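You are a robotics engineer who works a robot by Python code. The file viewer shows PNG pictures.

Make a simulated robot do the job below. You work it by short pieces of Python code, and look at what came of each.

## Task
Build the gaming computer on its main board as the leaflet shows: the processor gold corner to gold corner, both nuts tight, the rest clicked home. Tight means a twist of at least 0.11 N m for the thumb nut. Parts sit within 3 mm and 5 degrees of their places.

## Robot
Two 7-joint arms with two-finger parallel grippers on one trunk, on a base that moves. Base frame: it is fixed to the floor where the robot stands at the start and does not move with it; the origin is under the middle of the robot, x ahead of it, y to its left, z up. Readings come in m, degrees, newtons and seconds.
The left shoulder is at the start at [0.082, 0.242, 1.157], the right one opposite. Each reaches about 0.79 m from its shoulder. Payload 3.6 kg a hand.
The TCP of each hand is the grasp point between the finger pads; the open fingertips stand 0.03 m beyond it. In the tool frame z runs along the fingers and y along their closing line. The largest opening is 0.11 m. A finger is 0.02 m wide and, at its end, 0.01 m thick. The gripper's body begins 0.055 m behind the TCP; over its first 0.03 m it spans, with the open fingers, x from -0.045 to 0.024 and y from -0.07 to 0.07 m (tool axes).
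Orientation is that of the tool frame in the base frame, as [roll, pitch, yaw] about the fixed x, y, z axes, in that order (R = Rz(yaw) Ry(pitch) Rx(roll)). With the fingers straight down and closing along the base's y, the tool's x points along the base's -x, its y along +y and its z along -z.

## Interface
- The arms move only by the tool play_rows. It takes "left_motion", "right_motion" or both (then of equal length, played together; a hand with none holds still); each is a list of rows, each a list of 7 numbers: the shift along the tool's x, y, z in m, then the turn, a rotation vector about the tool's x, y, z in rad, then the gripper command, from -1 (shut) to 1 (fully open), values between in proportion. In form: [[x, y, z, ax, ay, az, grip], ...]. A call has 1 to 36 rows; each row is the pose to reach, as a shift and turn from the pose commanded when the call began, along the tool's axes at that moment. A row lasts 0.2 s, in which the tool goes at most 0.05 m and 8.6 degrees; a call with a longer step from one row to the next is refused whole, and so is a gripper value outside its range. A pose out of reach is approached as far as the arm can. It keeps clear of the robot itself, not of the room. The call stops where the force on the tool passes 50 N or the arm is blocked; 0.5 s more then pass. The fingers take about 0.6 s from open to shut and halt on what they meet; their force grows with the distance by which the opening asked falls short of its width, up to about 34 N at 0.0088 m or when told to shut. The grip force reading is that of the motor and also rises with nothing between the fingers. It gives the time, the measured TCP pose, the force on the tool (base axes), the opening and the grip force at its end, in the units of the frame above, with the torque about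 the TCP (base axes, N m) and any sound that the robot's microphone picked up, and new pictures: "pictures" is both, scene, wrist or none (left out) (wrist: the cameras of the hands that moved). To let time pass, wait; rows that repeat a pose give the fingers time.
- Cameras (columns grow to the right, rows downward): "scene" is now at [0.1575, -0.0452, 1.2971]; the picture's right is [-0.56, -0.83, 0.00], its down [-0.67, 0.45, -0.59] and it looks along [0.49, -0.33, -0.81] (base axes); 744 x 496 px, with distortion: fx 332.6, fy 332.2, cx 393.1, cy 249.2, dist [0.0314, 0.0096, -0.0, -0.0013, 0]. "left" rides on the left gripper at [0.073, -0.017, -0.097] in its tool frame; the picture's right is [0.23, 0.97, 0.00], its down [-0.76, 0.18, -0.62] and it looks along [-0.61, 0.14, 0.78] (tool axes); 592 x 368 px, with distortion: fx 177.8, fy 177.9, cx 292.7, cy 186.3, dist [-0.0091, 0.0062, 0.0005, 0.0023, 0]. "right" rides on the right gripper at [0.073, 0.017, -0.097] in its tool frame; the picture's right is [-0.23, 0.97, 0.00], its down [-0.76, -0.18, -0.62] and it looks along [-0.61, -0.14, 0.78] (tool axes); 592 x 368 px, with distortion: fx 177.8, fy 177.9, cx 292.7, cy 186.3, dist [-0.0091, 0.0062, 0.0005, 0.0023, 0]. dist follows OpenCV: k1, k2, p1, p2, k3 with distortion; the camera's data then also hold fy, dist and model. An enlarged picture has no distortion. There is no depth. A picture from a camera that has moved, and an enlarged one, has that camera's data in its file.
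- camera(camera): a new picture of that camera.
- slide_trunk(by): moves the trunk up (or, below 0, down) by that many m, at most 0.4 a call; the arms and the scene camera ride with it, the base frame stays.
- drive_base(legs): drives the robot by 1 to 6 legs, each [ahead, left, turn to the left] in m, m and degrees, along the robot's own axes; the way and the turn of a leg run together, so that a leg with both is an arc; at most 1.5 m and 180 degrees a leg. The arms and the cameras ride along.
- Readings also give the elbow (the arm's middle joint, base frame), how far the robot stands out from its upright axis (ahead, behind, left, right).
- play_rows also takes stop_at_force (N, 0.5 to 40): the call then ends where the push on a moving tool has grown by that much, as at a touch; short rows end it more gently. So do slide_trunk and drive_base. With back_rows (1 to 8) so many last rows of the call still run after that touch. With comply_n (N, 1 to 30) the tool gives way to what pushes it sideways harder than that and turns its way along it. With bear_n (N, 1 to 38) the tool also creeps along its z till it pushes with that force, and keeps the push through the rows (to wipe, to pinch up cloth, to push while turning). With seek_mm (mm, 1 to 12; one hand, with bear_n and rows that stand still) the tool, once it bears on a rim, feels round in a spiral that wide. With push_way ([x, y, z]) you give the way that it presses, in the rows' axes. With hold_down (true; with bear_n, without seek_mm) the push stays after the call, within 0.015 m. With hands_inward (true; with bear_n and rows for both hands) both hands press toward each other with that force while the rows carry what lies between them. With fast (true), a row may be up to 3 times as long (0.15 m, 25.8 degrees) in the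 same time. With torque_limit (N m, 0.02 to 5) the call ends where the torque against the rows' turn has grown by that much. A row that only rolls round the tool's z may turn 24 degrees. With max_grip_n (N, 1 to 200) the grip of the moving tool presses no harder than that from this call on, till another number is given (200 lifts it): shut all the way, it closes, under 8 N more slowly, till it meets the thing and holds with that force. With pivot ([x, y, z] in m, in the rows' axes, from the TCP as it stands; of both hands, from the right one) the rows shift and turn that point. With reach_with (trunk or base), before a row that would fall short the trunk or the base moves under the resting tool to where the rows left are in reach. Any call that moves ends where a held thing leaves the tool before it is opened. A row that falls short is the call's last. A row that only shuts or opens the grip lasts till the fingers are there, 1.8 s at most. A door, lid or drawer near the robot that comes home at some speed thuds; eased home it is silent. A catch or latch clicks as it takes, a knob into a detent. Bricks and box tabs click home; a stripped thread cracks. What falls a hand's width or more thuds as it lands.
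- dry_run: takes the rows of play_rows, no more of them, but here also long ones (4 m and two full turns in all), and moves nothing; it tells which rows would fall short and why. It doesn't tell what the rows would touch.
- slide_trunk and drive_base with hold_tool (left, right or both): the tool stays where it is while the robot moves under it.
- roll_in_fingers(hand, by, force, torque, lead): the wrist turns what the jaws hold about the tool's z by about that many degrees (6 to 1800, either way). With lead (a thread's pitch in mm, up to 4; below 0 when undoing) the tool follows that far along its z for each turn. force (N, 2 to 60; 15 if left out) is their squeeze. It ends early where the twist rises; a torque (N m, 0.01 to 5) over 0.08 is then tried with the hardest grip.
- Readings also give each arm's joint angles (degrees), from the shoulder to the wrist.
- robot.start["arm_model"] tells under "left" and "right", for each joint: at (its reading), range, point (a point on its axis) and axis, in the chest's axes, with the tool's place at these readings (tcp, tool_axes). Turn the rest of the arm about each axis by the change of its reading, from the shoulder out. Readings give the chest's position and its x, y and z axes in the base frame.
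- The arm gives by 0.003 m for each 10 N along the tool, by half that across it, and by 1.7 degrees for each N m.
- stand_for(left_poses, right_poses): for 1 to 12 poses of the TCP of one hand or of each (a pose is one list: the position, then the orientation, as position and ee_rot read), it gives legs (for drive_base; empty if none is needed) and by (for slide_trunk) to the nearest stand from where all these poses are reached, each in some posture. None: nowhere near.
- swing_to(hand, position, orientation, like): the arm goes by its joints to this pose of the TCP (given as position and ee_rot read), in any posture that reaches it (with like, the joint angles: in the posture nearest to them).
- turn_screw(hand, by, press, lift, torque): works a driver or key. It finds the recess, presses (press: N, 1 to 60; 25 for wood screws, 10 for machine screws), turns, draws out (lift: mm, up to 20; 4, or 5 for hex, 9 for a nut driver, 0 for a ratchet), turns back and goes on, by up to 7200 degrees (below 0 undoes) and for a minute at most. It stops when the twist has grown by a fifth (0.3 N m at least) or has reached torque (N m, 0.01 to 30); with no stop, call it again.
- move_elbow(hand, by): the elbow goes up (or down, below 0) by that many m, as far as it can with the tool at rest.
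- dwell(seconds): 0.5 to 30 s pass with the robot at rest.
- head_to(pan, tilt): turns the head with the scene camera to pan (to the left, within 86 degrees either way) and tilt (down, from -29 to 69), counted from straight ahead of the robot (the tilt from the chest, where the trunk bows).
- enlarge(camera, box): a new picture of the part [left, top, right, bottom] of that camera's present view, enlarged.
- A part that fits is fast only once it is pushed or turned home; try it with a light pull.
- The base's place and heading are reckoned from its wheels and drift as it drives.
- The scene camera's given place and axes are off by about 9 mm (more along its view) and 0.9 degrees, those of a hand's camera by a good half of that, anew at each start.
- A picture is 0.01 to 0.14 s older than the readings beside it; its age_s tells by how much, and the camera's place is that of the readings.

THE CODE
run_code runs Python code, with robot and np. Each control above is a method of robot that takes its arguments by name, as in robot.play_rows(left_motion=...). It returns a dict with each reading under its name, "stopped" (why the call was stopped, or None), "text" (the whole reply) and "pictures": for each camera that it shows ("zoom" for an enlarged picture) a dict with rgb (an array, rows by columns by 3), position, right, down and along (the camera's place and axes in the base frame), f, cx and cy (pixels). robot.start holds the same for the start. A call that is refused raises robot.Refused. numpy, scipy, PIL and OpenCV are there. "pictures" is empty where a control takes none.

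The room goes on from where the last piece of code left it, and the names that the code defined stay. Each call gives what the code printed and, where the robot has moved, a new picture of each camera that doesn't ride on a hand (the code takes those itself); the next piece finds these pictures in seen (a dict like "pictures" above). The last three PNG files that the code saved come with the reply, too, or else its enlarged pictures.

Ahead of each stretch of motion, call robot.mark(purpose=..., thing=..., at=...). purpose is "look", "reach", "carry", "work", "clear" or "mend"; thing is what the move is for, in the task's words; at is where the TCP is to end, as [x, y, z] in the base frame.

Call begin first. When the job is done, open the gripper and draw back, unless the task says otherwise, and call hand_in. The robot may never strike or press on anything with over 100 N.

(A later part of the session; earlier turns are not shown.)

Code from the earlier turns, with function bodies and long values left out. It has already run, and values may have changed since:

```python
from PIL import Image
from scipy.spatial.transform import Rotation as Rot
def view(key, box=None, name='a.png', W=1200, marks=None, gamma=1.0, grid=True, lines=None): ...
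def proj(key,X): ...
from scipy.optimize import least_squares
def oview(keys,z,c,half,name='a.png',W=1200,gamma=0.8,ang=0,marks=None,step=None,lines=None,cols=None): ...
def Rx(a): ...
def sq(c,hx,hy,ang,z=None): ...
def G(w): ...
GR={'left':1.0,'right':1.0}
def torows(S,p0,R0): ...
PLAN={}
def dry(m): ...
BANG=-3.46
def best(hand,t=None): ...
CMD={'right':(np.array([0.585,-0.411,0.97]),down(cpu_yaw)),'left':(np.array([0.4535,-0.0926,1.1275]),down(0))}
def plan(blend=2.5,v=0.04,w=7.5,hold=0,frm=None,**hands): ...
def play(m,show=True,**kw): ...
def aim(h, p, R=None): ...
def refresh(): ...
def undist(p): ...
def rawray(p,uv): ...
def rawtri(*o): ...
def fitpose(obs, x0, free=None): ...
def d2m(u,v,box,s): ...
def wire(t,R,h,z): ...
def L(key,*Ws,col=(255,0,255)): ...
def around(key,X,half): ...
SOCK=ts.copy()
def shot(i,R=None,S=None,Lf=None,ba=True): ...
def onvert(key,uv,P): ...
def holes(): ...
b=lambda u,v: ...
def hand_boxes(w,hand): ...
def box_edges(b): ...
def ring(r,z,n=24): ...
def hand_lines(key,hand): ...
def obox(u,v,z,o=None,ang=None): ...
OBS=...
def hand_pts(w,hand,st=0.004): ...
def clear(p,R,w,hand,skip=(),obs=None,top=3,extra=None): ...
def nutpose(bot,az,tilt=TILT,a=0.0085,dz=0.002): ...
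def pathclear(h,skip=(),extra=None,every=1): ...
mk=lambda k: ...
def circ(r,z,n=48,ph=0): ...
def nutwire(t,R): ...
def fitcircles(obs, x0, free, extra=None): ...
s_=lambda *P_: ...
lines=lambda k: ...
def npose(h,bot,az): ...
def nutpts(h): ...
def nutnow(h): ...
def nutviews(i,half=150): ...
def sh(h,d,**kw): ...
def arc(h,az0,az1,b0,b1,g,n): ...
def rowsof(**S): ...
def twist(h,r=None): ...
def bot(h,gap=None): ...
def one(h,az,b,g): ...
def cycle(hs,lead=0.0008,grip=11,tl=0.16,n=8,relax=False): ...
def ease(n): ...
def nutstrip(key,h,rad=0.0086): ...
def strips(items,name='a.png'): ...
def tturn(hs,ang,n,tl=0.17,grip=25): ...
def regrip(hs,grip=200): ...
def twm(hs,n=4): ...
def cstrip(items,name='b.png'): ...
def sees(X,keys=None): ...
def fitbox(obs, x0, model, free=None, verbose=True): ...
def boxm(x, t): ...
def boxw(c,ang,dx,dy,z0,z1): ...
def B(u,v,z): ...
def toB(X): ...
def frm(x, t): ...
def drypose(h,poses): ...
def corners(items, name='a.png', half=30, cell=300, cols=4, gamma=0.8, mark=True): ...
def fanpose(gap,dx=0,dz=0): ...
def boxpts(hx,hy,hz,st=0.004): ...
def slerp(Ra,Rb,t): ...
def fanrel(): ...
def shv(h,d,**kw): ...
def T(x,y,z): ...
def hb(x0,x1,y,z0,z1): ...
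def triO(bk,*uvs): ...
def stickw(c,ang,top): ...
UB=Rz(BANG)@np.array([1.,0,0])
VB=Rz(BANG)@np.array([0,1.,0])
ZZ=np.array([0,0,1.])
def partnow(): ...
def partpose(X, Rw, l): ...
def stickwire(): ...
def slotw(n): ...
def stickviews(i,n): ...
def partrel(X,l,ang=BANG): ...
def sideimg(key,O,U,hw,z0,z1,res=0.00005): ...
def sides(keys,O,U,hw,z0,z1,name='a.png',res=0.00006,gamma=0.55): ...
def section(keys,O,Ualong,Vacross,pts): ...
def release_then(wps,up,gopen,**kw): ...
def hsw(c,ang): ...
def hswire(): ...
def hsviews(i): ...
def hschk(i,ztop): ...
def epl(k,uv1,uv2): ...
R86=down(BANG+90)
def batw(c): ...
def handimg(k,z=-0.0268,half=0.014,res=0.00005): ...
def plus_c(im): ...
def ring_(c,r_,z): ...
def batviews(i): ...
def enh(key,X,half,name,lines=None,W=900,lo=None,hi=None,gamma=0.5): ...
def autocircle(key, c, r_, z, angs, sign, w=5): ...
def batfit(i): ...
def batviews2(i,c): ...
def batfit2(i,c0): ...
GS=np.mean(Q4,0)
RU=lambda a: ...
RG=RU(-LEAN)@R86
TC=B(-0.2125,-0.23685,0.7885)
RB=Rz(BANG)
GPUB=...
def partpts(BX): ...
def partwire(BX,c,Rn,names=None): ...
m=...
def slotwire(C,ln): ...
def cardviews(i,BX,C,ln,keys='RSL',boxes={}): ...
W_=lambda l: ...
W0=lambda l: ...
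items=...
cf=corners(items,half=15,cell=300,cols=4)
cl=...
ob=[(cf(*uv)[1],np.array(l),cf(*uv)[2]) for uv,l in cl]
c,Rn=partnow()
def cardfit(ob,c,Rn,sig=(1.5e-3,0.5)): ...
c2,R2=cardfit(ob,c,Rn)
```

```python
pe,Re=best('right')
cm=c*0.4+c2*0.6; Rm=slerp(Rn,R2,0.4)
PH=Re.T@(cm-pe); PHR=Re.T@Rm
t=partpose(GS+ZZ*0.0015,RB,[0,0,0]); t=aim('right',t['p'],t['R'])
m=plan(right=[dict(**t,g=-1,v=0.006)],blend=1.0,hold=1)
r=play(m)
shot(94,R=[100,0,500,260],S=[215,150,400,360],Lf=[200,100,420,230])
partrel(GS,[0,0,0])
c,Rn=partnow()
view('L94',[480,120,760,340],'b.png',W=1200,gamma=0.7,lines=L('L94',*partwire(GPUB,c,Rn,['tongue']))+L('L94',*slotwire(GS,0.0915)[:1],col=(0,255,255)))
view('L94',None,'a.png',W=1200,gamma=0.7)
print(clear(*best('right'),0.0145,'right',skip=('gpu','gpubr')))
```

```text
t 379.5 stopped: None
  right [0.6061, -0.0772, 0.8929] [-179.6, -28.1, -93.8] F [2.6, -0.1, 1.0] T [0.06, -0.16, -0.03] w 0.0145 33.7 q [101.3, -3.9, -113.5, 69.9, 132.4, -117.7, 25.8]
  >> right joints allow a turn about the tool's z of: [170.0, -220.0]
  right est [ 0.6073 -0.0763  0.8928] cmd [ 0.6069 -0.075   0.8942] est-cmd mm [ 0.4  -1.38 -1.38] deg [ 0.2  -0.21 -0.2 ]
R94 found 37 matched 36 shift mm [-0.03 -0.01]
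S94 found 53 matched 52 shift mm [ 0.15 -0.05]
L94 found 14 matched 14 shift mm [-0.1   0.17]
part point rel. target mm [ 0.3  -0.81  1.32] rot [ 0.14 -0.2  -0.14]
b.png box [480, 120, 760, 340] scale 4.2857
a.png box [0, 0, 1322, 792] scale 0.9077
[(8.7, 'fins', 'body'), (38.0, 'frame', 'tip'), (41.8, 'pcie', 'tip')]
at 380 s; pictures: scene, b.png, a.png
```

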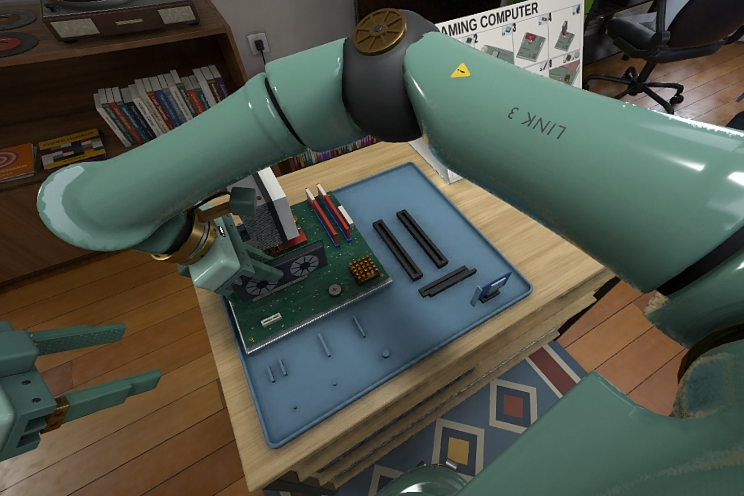

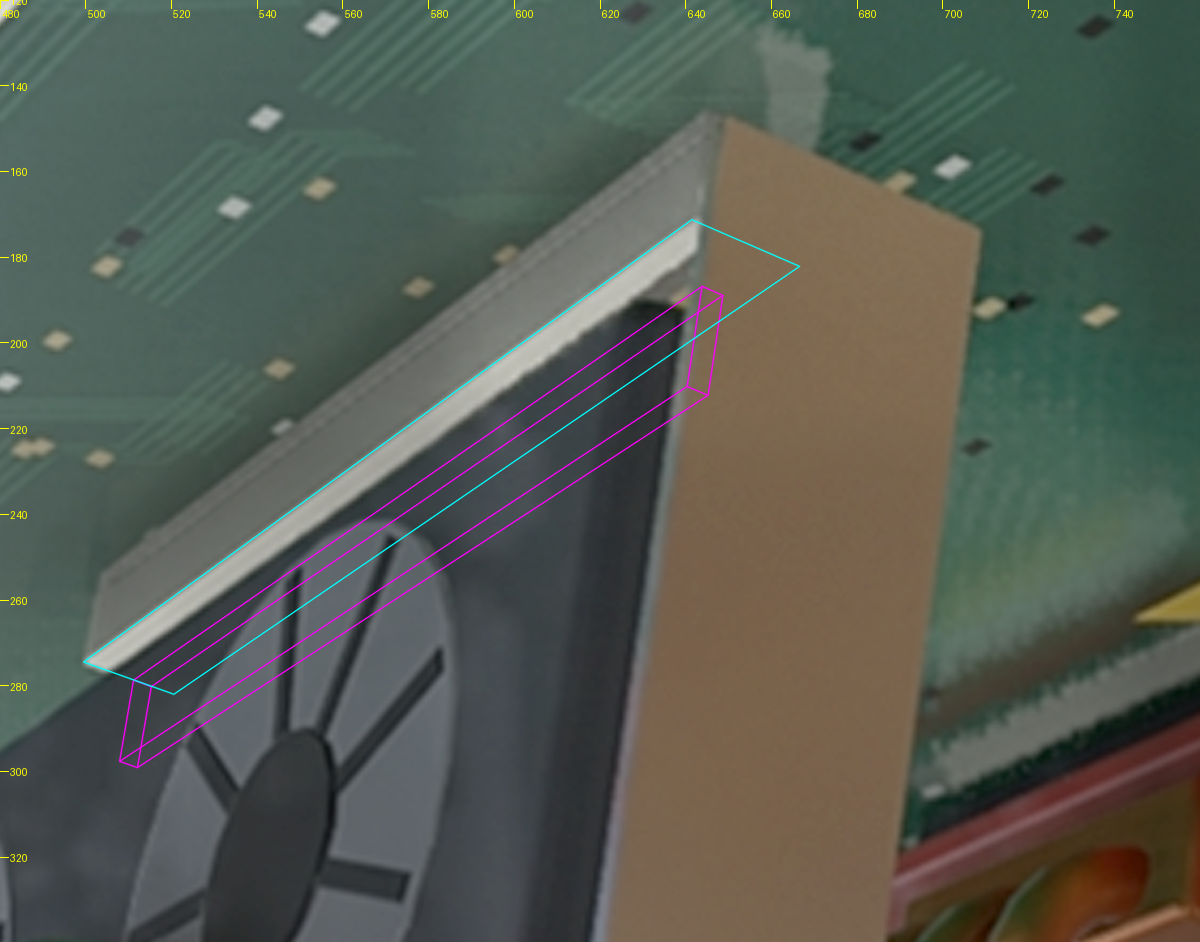

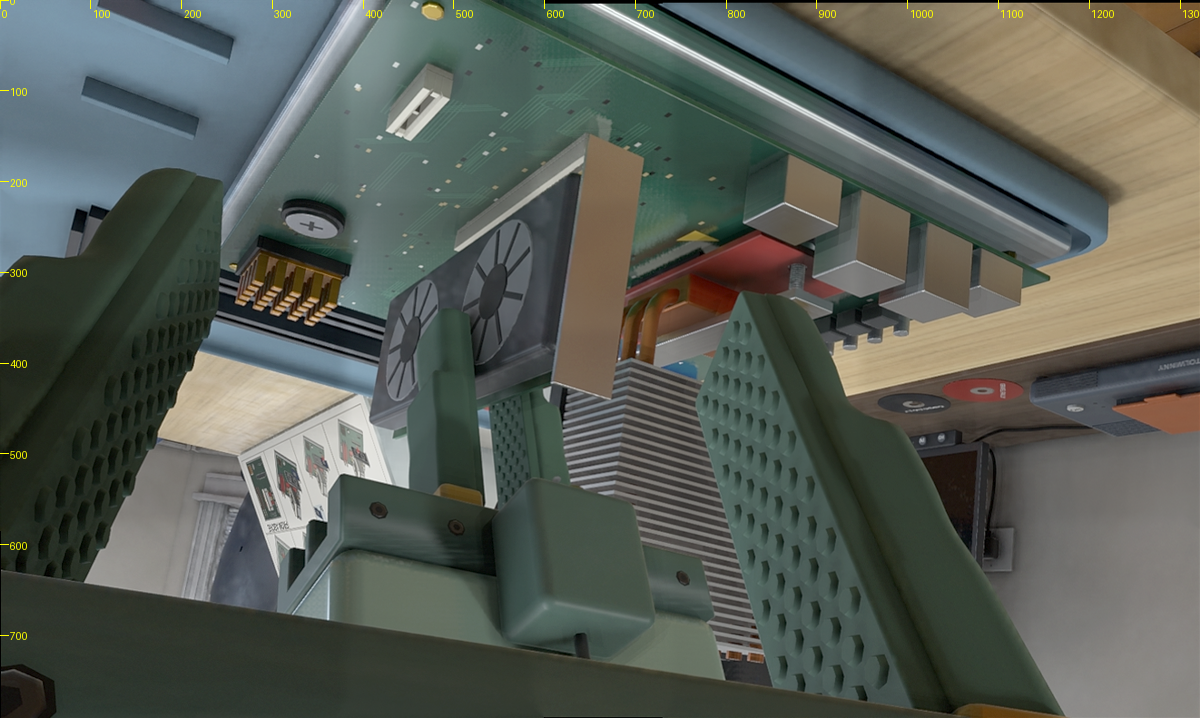

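```python
robot.mark(purpose='work',thing='graphics card',at=list(partpose(GS-ZZ*0.005,RB,[0,0,0])['p']))
m=plan(right=[shv('right',UB*0.0008+VB*0.0005-ZZ*0.001,R=CMD['right'][1],g=-1,v=0.002),shv('right',UB*0.0008+VB*0.0005-ZZ*0.0035,R=CMD['right'][1],g=-1,v=0.002)],blend=0.5,hold=2)
r=play(m)
shot(95,R=[100,0,500,260],Lf=[200,100,420,230])
partrel(GS,[0,0,0])
c,Rn=partnow()
view('L95',[380,100,760,460],'b.png',W=1000,gamma=0.7,lines=L('L95',*partwire(GPUB,c,Rn,['br','pcb'])))
```

```text
t 380.6 stopped: None
  right [0.607, -0.0755, 0.8902] [-179.9, -28.6, -93.5] F [-1.2, -2.4, 7.5] T [-0.14, 0.03, -0.05] w 0.0145 33.7 q [100.9, -4.6, -113.7, 68.5, 132.7, -118.1, 25.4]
  >> right joints allow a turn about the tool's z of: [170.0, -220.0]
  right est [ 0.6067 -0.0749  0.8909] cmd [ 0.6077 -0.0745  0.8907] est-cmd mm [-1.03 -0.37  0.16] deg [-0.12  0.06 -0.13]
R95 found 37 matched 36 shift mm [ 0.94 -0.35]
L95 found 12 matched 12 shift mm [-0.29  0.19]
part point rel. target mm [ 0.27  0.09 -0.16] rot [-0.22  0.03 -0.15]
b.png box [380, 100, 760, 460] scale 2.6316
at 381 s; pictures: scene, b.png
```

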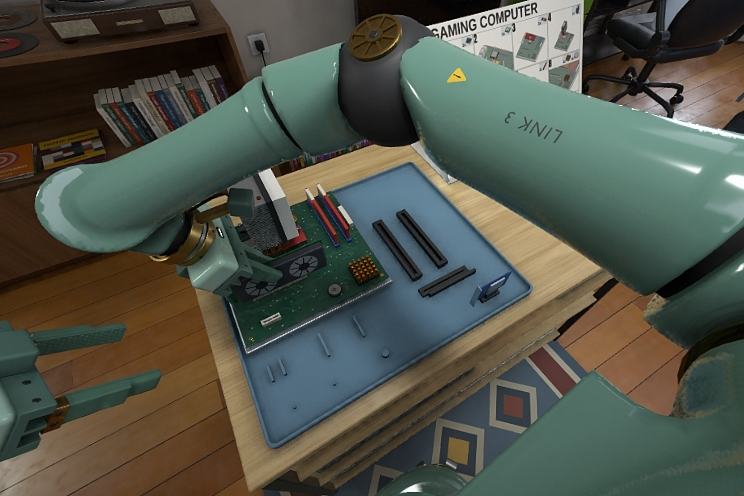

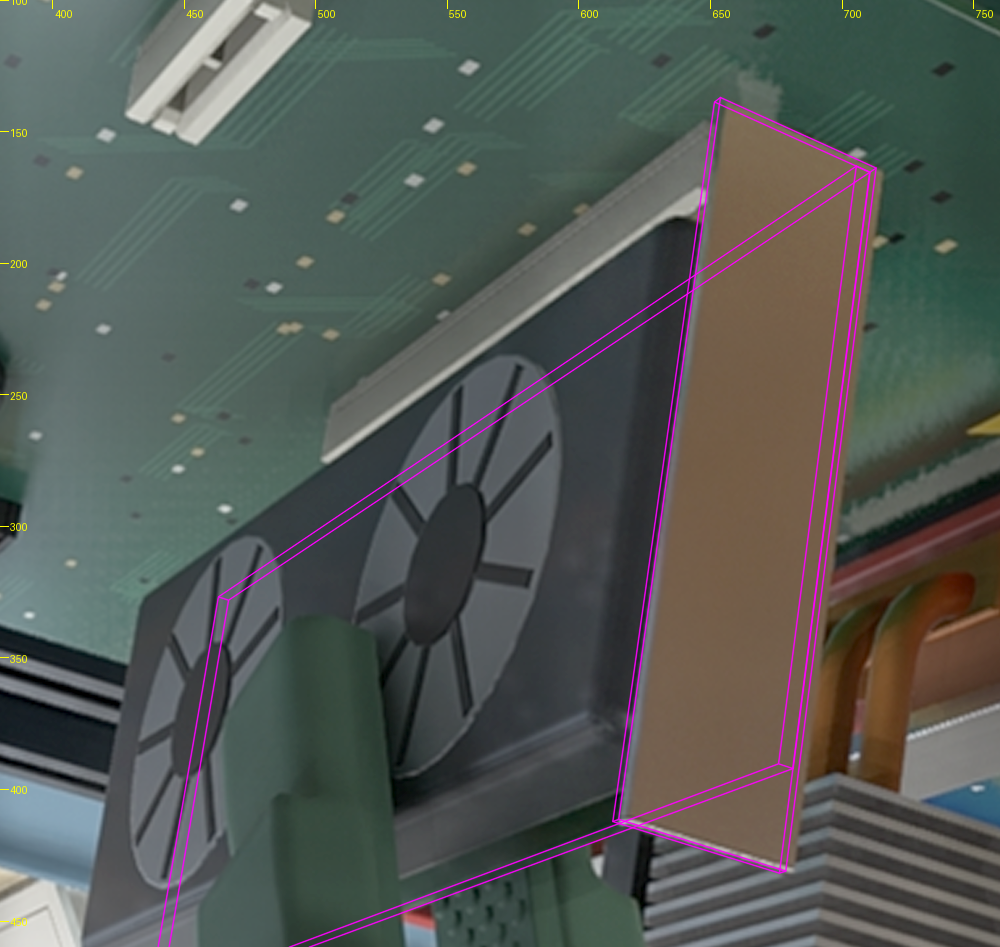

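```python
m=plan(right=[shv('right',-UB*0.0002-VB*0.001-ZZ*0.005,R=CMD['right'][1],g=-1,v=0.002)],blend=0.5,hold=2)
r=play(m); print([l for l in r['text'].split('\n') if 'heard' in l])
shot(96,R=[100,0,500,260],Lf=[200,100,420,230])
partrel(GS,[0,0,0])
c,Rn=partnow()
view('L96',[380,100,760,460],'b.png',W=1000,gamma=0.7,lines=L('L96',*partwire(GPUB,c,Rn,['br','pcb'])))
```

```text
t 381.7 stopped: None
  right [0.6066, -0.0744, 0.8895] [-179.8, -28.2, -93.7] F [-0.5, -1.5, 11.8] T [-0.02, -0.01, -0.03] w 0.0145 34.5 q [100.7, -4.4, -113.6, 68.8, 132.2, -117.8, 25.4]
  >> right joints allow a turn about the tool's z of: [170.0, -220.0]
  right est [ 0.6072 -0.0751  0.8906] cmd [ 0.6074 -0.0755  0.8857] est-cmd mm [-0.26  0.44  4.9 ] deg [ 0.1  -0.11 -0.22]
[]
R96 found 38 matched 37 shift mm [0.09 0.36]
L96 found 10 matched 10 shift mm [-0.2  -0.46]
part point rel. target mm [ 0.26  0.5  -1.62] rot [ 0.01 -0.12 -0.15]
b.png box [380, 100, 760, 460] scale 2.6316
at 382 s; pictures: scene, b.png
```

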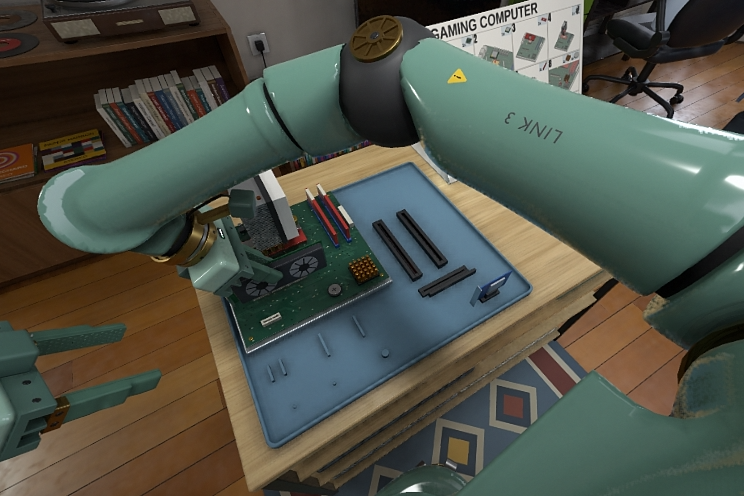

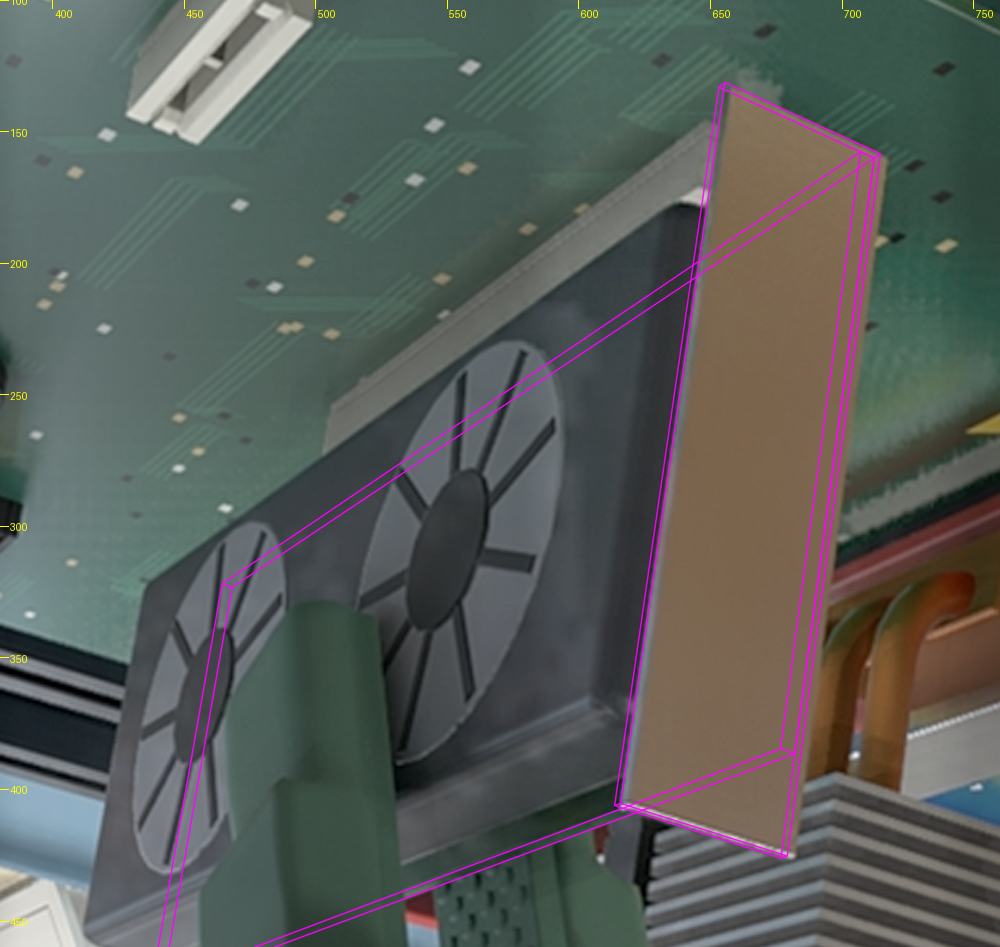

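```python
m=plan(right=[shv('right',-VB*0.0008-ZZ*0.008,R=CMD['right'][1],g=-1,v=0.0025)],blend=0.5,hold=2)
r=play(m); print([l for l in r['text'].split('\n') if 'heard' in l])
shot(97,R=[100,0,500,260],Lf=[200,100,420,230])
partrel(GS,[0,0,0])
c,Rn=partnow()
view('L97',[380,100,760,460],'b.png',W=1000,gamma=0.7,lines=L('L97',*partwire(GPUB,c,Rn,['br','pcb'])))
```

```text
t 383.0 stopped: None
  right [0.6068, -0.074, 0.8853] [-179.6, -28.2, -93.6] F [-1.6, -0.8, 22.6] T [0.0, -0.04, -0.06] w 0.0145 33.7 q [100.1, -4.6, -113.6, 68.4, 131.4, -117.5, 25.1]
  >> right joints allow a turn about the tool's z of: [170.0, -220.0]
  >> heard: snap
  right est [ 0.6075 -0.0739  0.8856] cmd [ 0.6074 -0.0763  0.8777] est-cmd mm [0.13 2.43 7.9 ] deg [ 0.12 -0.24 -0.06]
['heard: snap']
R97 found 37 matched 36 shift mm [-0.35 -0.98]
L97 found 9 matched 9 shift mm [-0.01  2.55]
part point rel. target mm [ 0.13  0.81 -5.27] rot [ 0.03 -0.24 -0.07]
b.png box [380, 100, 760, 460] scale 2.6316
at 383 s; pictures: scene, b.png
```

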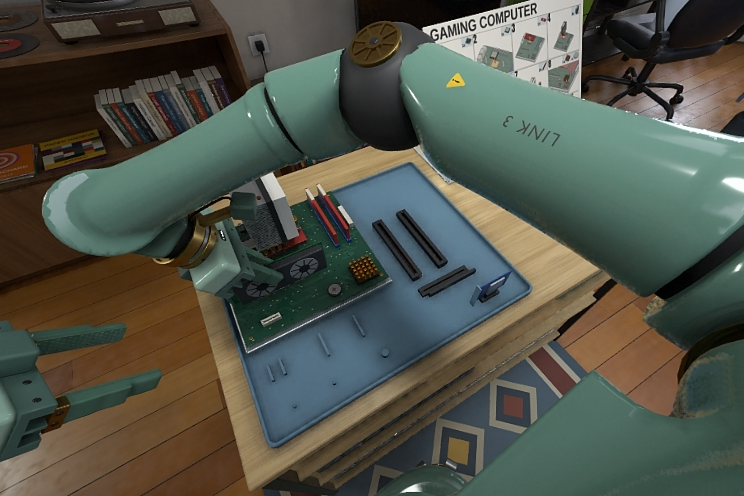

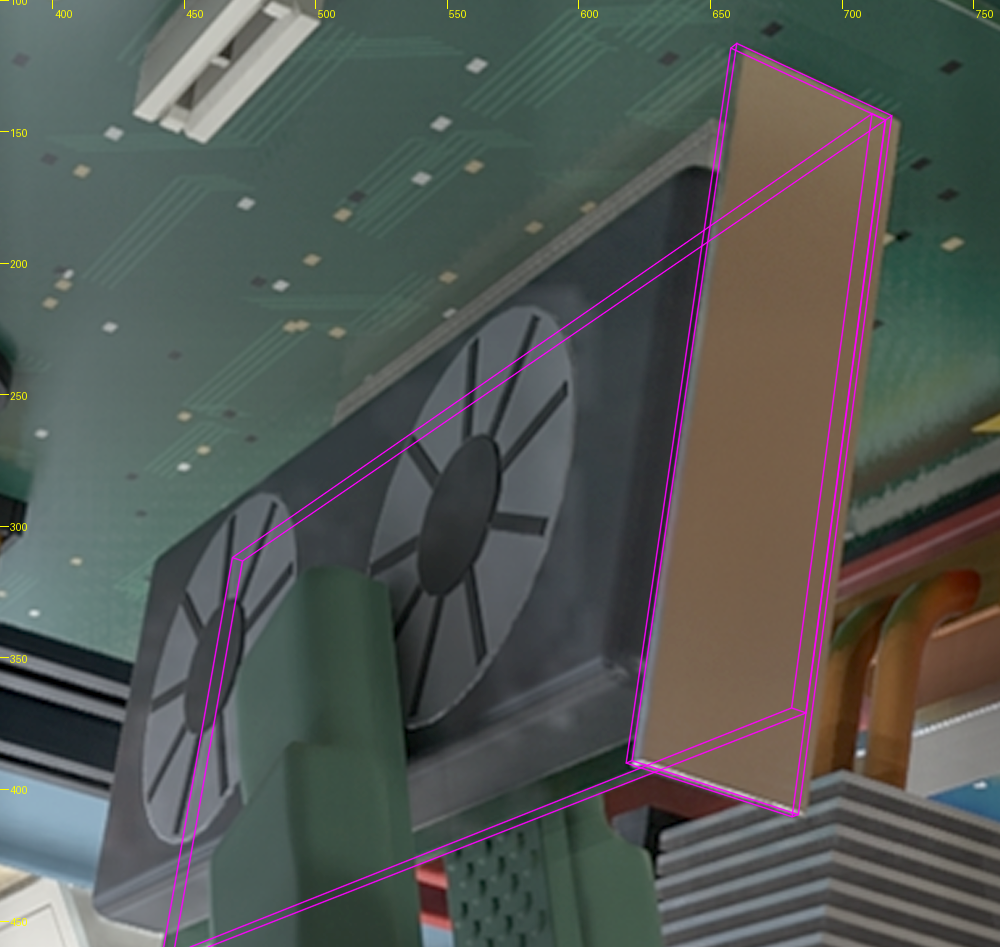

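```python
Ow=B(-0.2726,-0.283,0)
sides(['S90','R47','R92','R72'],B(-0.2734,-0.283,0),-VB,0.045,0.785,0.858,res=0.00022,name='a.png')
bk=oview(['R92','R72','R47','S90'],0.7945,Ow,(0.014,0.028),name='b.png',W=1400,ang=BANG,step=5,gamma=0.6,cols=2)
view('R92',[1300,120,1750,900],'c.png',W=600,gamma=0.6)
```

```text
b.png mm/px 0.0800 cell 700 350 centre [ 0.4162 -0.3733]
c.png box [1300, 120, 1750, 900] scale 1.2821
at 383 s; pictures: a.png, b.png, c.png
```

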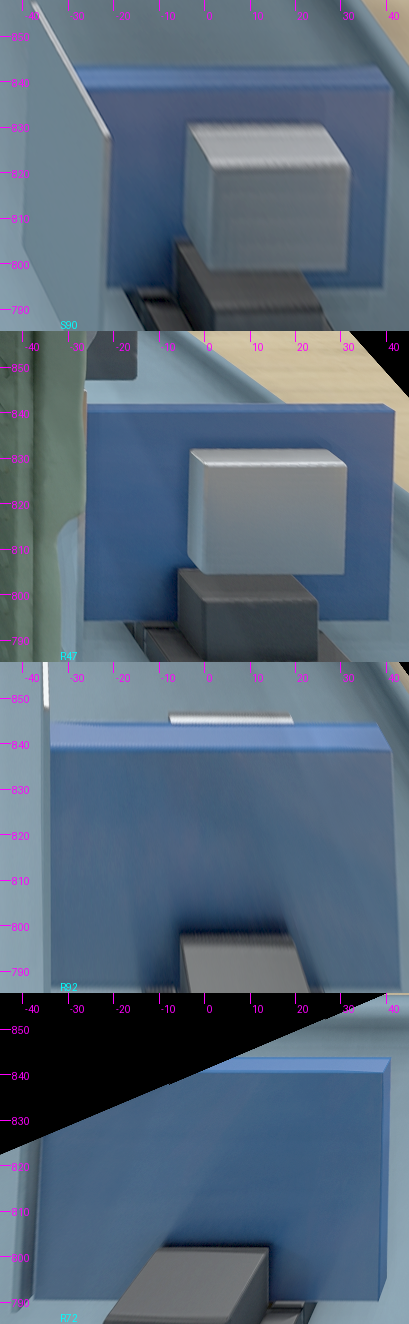

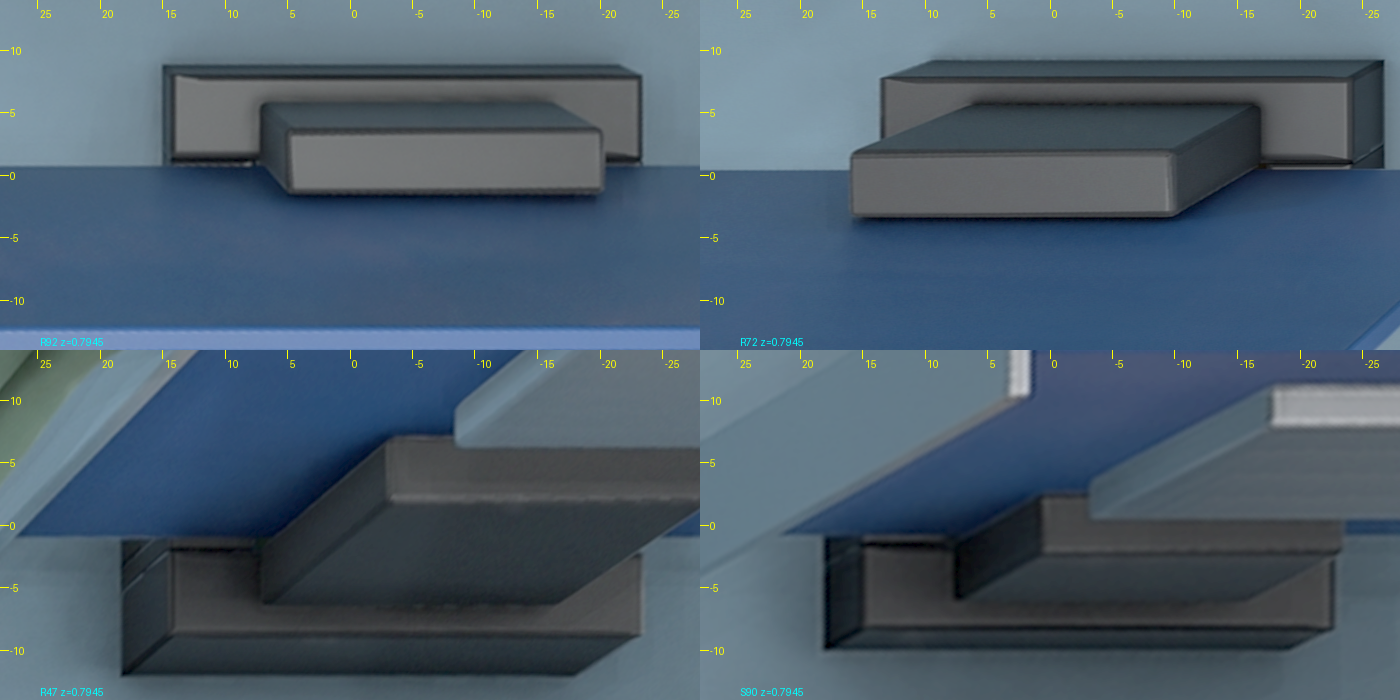

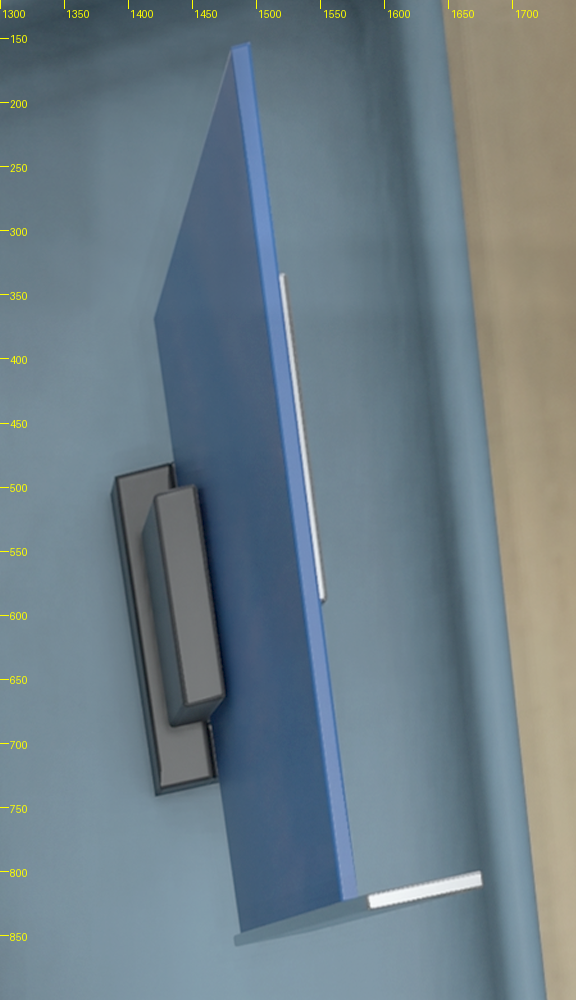

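```python
zb=0.8199-0.0053
OBS['gpu']=obox([-0.0931-0.0162,-0.0931+0.0008],[0.0154-0.0852,0.0154+0.070],[zb+0.007,zb+0.067],o=SOCK)
OBS['gpubr']=obox([-0.0931-0.0165,-0.0931+0.0015],[0.0154+0.0698,0.0154+0.071],[zb+0.007,zb+0.077],o=SOCK)
OBS['wifi']=obox([-0.2775,-0.2718],[-0.3225,-0.248],[0.79,0.842],o=SOCK)
OBS['wifihol']=obox([-0.279,-0.2665],[-0.2995,-0.2755],[0.79,0.806],o=SOCK)
TW=B(-0.2728,-0.2875,0.7885)
PKW=B(-0.2745,-0.2880,0.8495)
Rc=CMD['right'][1]; p0=CMD['right'][0]
def rel2(wps,d,gopen,**kw):
    p0,Rc=CMD['right']; p1=p0+d; q=Rot.from_matrix(Rc).as_quat(); g0=GR['right']
    CMD['right']=(p1,Rc); GR['right']=gopen
    plan(right=wps(p1),**kw)
    PLAN['right']=np.vstack([np.r_[p0+d*0.55,q,g0],np.r_[p1,q,g0],np.r_[p1,q,gopen],PLAN['right']])
    CMD['right']=(p0,Rc); GR['right']=g0
    return {'right_motion':torows(PLAN['right'],p0,Rc)}
m=rel2(lambda p1:[dict(p=p1+ZZ*0.04+VB*0.006,R=Rc,g=G(0.032),v=0.02),dict(p=B(-0.135,-0.02,0.935),R=slerp(RG,R86,0.25),g=G(0.03)),dict(p=B(-0.25,-0.245,0.908),R=R86,g=G(0.026)),dict(p=PKW+ZZ*0.042,R=R86,g=G(0.026),v=0.025)],ZZ*0.0078+VB*0.002,G(0.032),blend=2.0)
pathclear('right'); dry(m)
print(np.round([np.r_[toB(s[:3]),s[7]] for s in PLAN['right']],4))
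print(drypose('right',[(PKW+ZZ*0.042,R86),(PKW,R86),(PKW+ZZ*0.025,R86),(B(-0.255,-0.24,0.9),R86),(B(-0.147,0.046,0.895),R86)]))
```

```text
right [(1, -7.9, 'gpu', 'tip'), (2, -7.9, 'gpu', 'tip'), (3, 6.3, 'gpu', 'tip'), (4, 6.3, 'gpu', 'tip'), (5, 6.3, 'gpu', 'tip'), (6, 9.7, 'gpu', 'tip'), (7, 17.9, 'gpu', 'tip'), (8, 20.5, 'gpu', 'tip'), (9, 30.7, 'gpu', 'tip'), (10, 56.7, 'gpu', 'tip'), (11, 60.6, 'hs', 'tip'), (12, 73.0, 'wifibr', 'tip'), (13, 39.1, 'wifibr', 'tip'), (14, 22.7, 'wifibr', 'tip'), (15, 17.3, 'wifibr', 'tip'), (16, 22.7, 'wifi', 'tip'), (17, 21.9, 'wifi', 'tip')]
rows 17 | every row is in reach
[[-0.0997  0.0261  0.882  -1.    ]
 [-0.0997  0.027   0.8855 -1.    ]
 [-0.0997  0.027   0.8855 -0.4182]
 [-0.0997  0.0278  0.8908 -0.4182]
 [-0.0997  0.0301  0.906  -0.4182]
 [-0.1055  0.0236  0.9223 -0.4241]
 [-0.1222 -0.001   0.9311 -0.441 ]
 [-0.1424 -0.0352  0.9324 -0.4585]
 [-0.1608 -0.0705  0.9289 -0.4709]
 [-0.1789 -0.1059  0.9247 -0.4823]
 [-0.197  -0.1414  0.9204 -0.4938]
 [-0.2151 -0.1768  0.9162 -0.5052]
 [-0.2332 -0.2122  0.9119 -0.5167]
 [-0.2495 -0.2433  0.9066 -0.5248]
 [-0.2625 -0.267   0.8996 -0.5273]
 [-0.2714 -0.2826  0.8936 -0.5273]
 [-0.2745 -0.288   0.8915 -0.5273]]
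every row is in reach
at 383 s; pictures: scene
```

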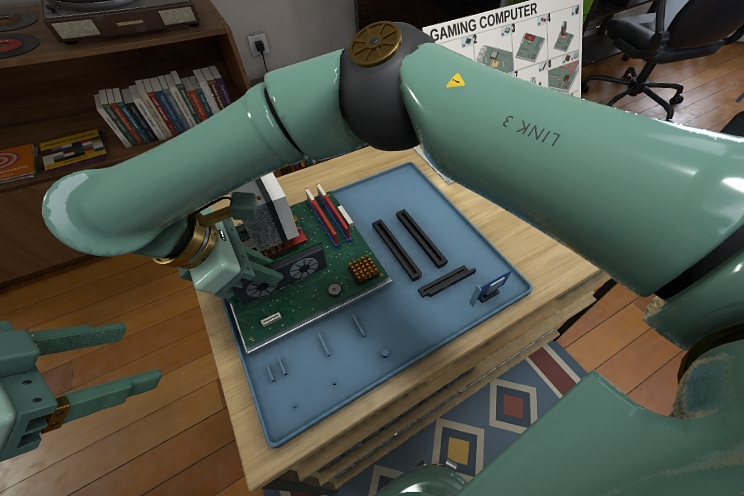

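```python
pathclear('right',skip=('gpu',))
S=PLAN['right'].copy()
robot.mark(purpose='clear',thing='graphics card',at=list(S[2][:3]))
r=play(rowsof(right=S[:3])); print([l for l in r['text'].split('\n') if 'heard' in l])
assert not r['stopped'] and r['right_gripper_width']>0.028
robot.mark(purpose='reach',thing='wifi card',at=list(PKW))
r=play(rowsof(right=S[3:])); print([l for l in r['text'].split('\n') if 'heard' in l])
shot(98,R=[100,0,500,260],S=[215,150,400,360],Lf=[200,100,420,230])
WIFB={'tongue':([-.0008,-.01115,0],[.0008,.01115,.007]),'pcb':([-.0008,-.0348,.007],[.0008,.0387,.053]),'chip':([-.0043,-.022,.020],[-.0008,.008,.044]),'br':([-.0085,.0387,.007],[.0012,.0399,.065])}
view('R98',None,'a.png',W=1200,gamma=0.7,lines=L('R98',*partwire(WIFB,TW,RB,['pcb','br','chip'])))
view('S98',None,'b.png',W=900,gamma=0.7)
```

```text
right [(1, 10.2, 'fins', 'body'), (2, 11.1, 'fins', 'body'), (3, 11.1, 'fins', 'body'), (4, 11.9, 'fins', 'body'), (5, 17.9, 'fins', 'body'), (6, 27.2, 'fins', 'fin'), (7, 31.4, 'fins', 'body'), (8, 45.1, 'fins', 'body'), (9, 58.5, 'frame', 'body'), (10, 62.1, 'hs', 'tip'), (11, 60.6, 'hs', 'tip'), (12, 73.0, 'wifibr', 'tip'), (13, 39.1, 'wifibr', 'tip'), (14, 22.7, 'wifibr', 'tip'), (15, 17.3, 'wifibr', 'tip'), (16, 22.7, 'wifi', 'tip'), (17, 21.9, 'wifi', 'tip')]
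t 384.1 stopped: None
  right [0.6074, -0.0747, 0.8847] [-180.0, -28.2, -93.5] F [0.2, 0.3, 0.3] T [-0.03, -0.03, 0.02] w 0.0326 0.1 q [100.1, -4.6, -113.6, 68.1, 131.6, -117.5, 24.9]
  >> right joints allow a turn about the tool's z of: [170.0, -220.0]
  right est [ 0.6085 -0.0747  0.8849] cmd [ 0.6075 -0.0743  0.8855] est-cmd mm [ 1.02 -0.36 -0.66] deg [ 0.17  0.09 -0.12]
[]
t 387.3 stopped: None
  right [0.4139, -0.3775, 0.8911] [-179.9, -0.1, -93.5] F [-0.8, -0.5, 0.4] T [0.01, -0.01, 0.03] w 0.0263 0.0 q [94.8, 86.6, -106.3, 140.2, 100.4, -91.8, -3.6]
  >> right joints allow a turn about the tool's z of: [170.0, -160.0]
  right est [ 0.4141 -0.3776  0.8908] cmd [ 0.414  -0.3782  0.8915] est-cmd mm [ 0.09  0.61 -0.66] deg [-0.06 -0.14  0.02]
[]
R98 found 1 matched 0 shift mm [-2.64 -0.76]
S98 found 60 matched 60 shift mm [ 0.26 -0.  ]
L98 found 24 matched 24 shift mm [-0.59  2.32]
a.png box [0, 0, 2404, 1570] scale 0.4992
b.png box [0, 0, 1100, 1257] scale 0.7955
at 387 s; pictures: scene, a.png, b.png
```

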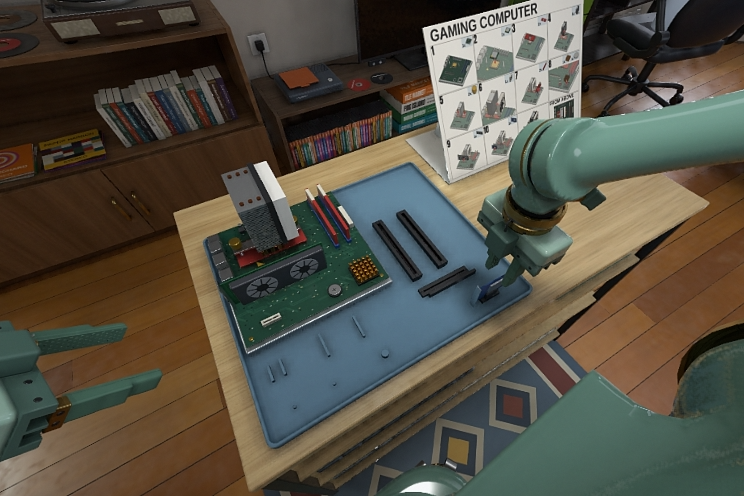

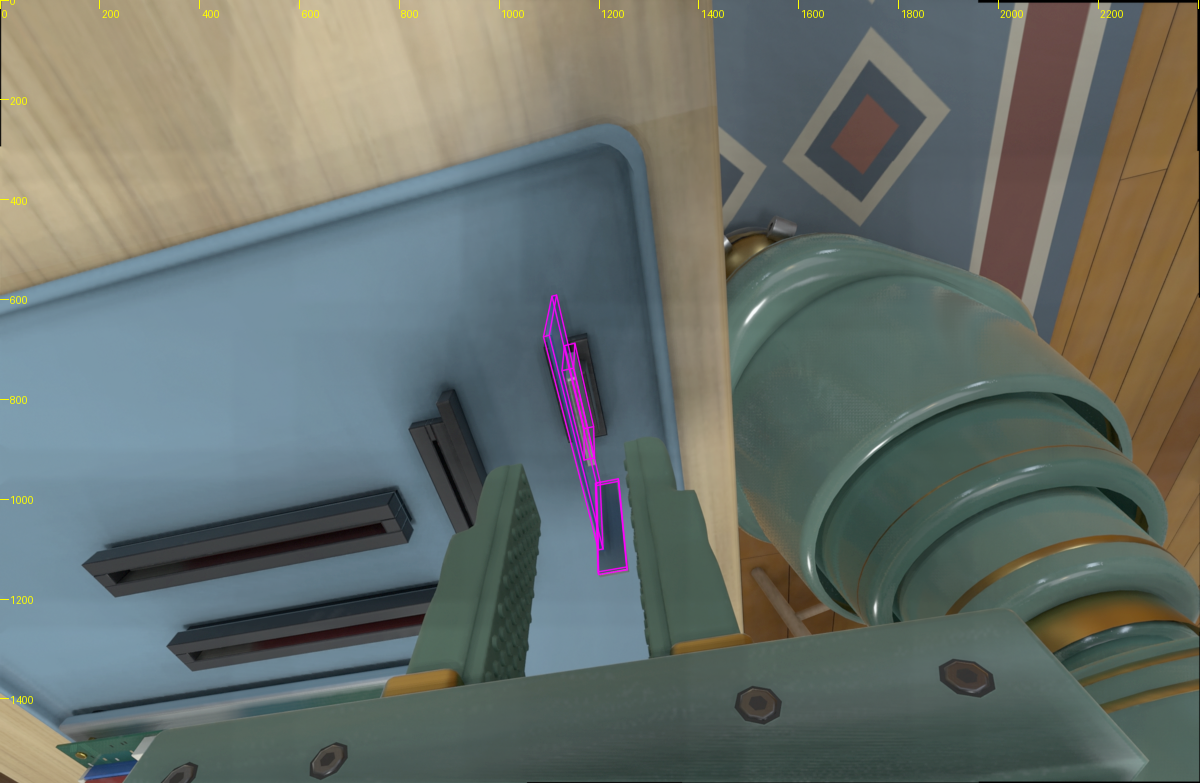

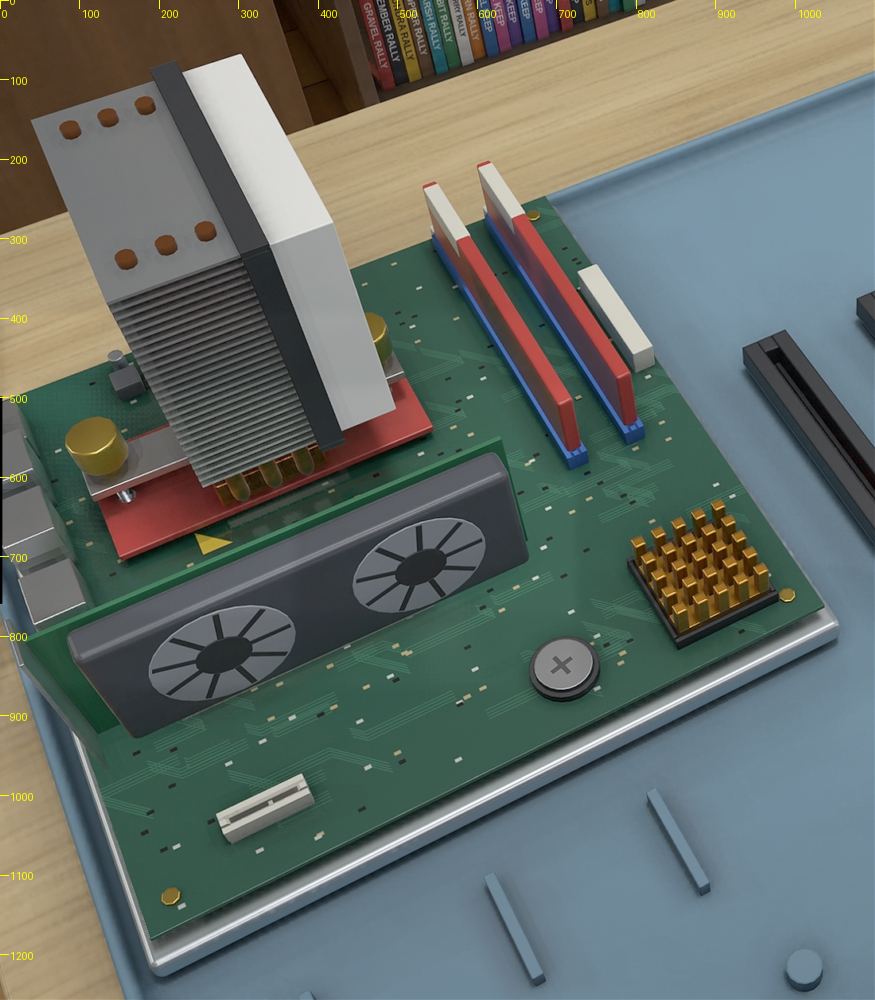

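```python
view('R98',[1000,540,1340,1200],'a.png',W=520,gamma=0.55)
view('R98',[1000,540,1340,1200],'b.png',W=520,gamma=0.55,lines=L('R98',*partwire(WIFB,TW,RB,['pcb','br','chip'])))
Image.fromarray(np.hstack([np.array(Image.open(n).convert('RGB')) for n in('a.png','b.png')])).save('a.png')
W0=lambda l:TW+RB@np.array(l)
shot(99,S=[440,240,540,320])
cf=corners([(k,W0(l)) for l in([-.0008,-.0348,.053],[-.0085,.0399,.065],[-.0085,.0399,.007]) for k in('R98','S90','R92','R47')],half=18,name='b.png')
```

```text
a.png box [1000, 540, 1340, 1200] scale 1.5152
b.png box [1000, 540, 1340, 1200] scale 1.5152
S99 found 0 matched 0 shift mm [0. 0.]
at 387 s; pictures: a.png, b.png
```

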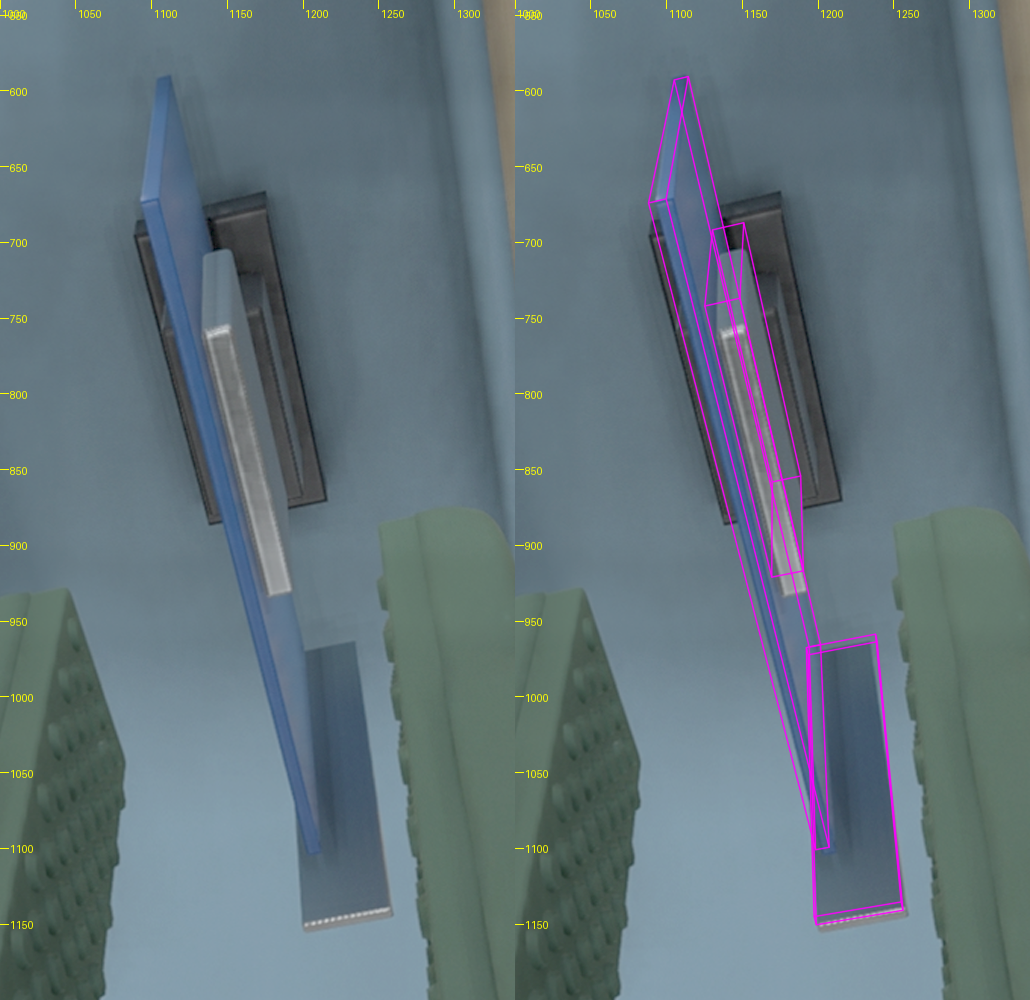

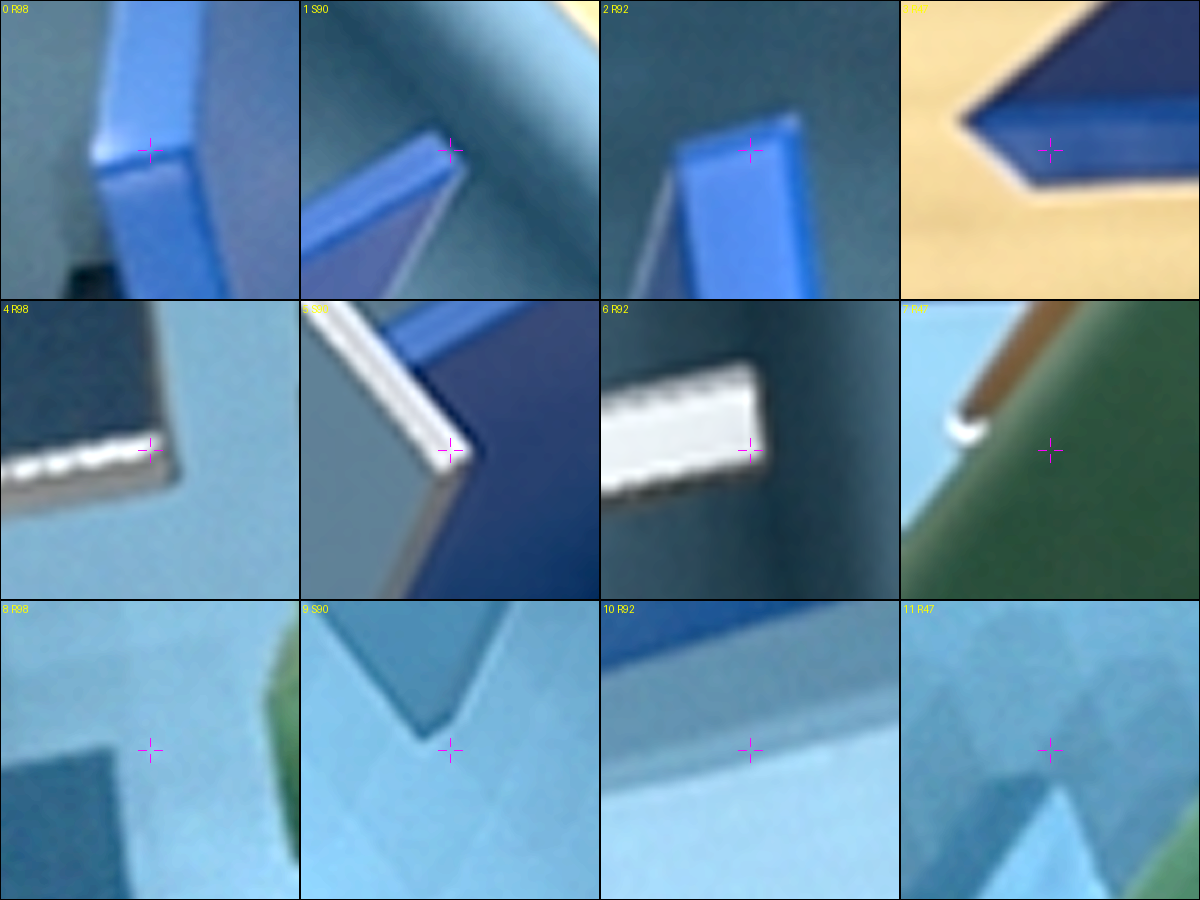

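```python
PKW=B(-0.2742,-0.2875,0.8495)
t=aim('right',PKW,R86); t['p']=t['p']+ZZ*0.0005
m=plan(right=[dict(**t,g=G(0.014),v=0.02)],blend=1.5)
S=PLAN['right']; c_=S[-1].copy(); c_[7]=-1
m=rowsof(right=np.vstack([S,S[-1],c_,c_]))
r=play(m)
shot(100,R=[100,0,500,260],S=[440,240,540,320])
print(toB(best('right')[0]),toB(PKW))
view('R100',[1000,500,1400,1300],'a.png',W=520,gamma=0.55)
view('R100',[1000,500,1400,1300],'b.png',W=520,gamma=0.55,lines=L('R100',*partwire(WIFB,TW,RB,['pcb','br'])))
Image.fromarray(np.hstack([np.array(Image.open(n).convert('RGB')) for n in('a.png','b.png')])).save('a.png')
view('S100',None,'b.png',W=900,gamma=0.7)
```

```text
t 389.1 stopped: None
  right [0.4136, -0.3763, 0.8501] [179.8, 0.0, -93.4] F [1.5, -0.8, 0.1] T [-0.02, -0.03, 0.01] w 0.0037 34.2 q [88.9, 83.6, -109.2, 136.8, 91.0, -84.5, -4.7]
  >> right joints allow a turn about the tool's z of: [170.0, -160.0]
  right est [ 0.4144 -0.377   0.8504] cmd [ 0.4143 -0.3783  0.8507] est-cmd mm [ 0.15  1.38 -0.3 ] deg [-0.08  0.05  0.09]
R100 found 0 matched 0 shift mm [0. 0.]
S100 found 0 matched 0 shift mm [0. 0.]
[-0.2742 -0.2867  0.8504] [-0.2742 -0.2875  0.8495]
a.png box [1000, 500, 1400, 1300] scale 1.2500
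b.png box [1000, 500, 1400, 1300] scale 1.2500
b.png box [0, 0, 740, 497] scale 1.2162
at 389 s; pictures: scene, a.png, b.png
```

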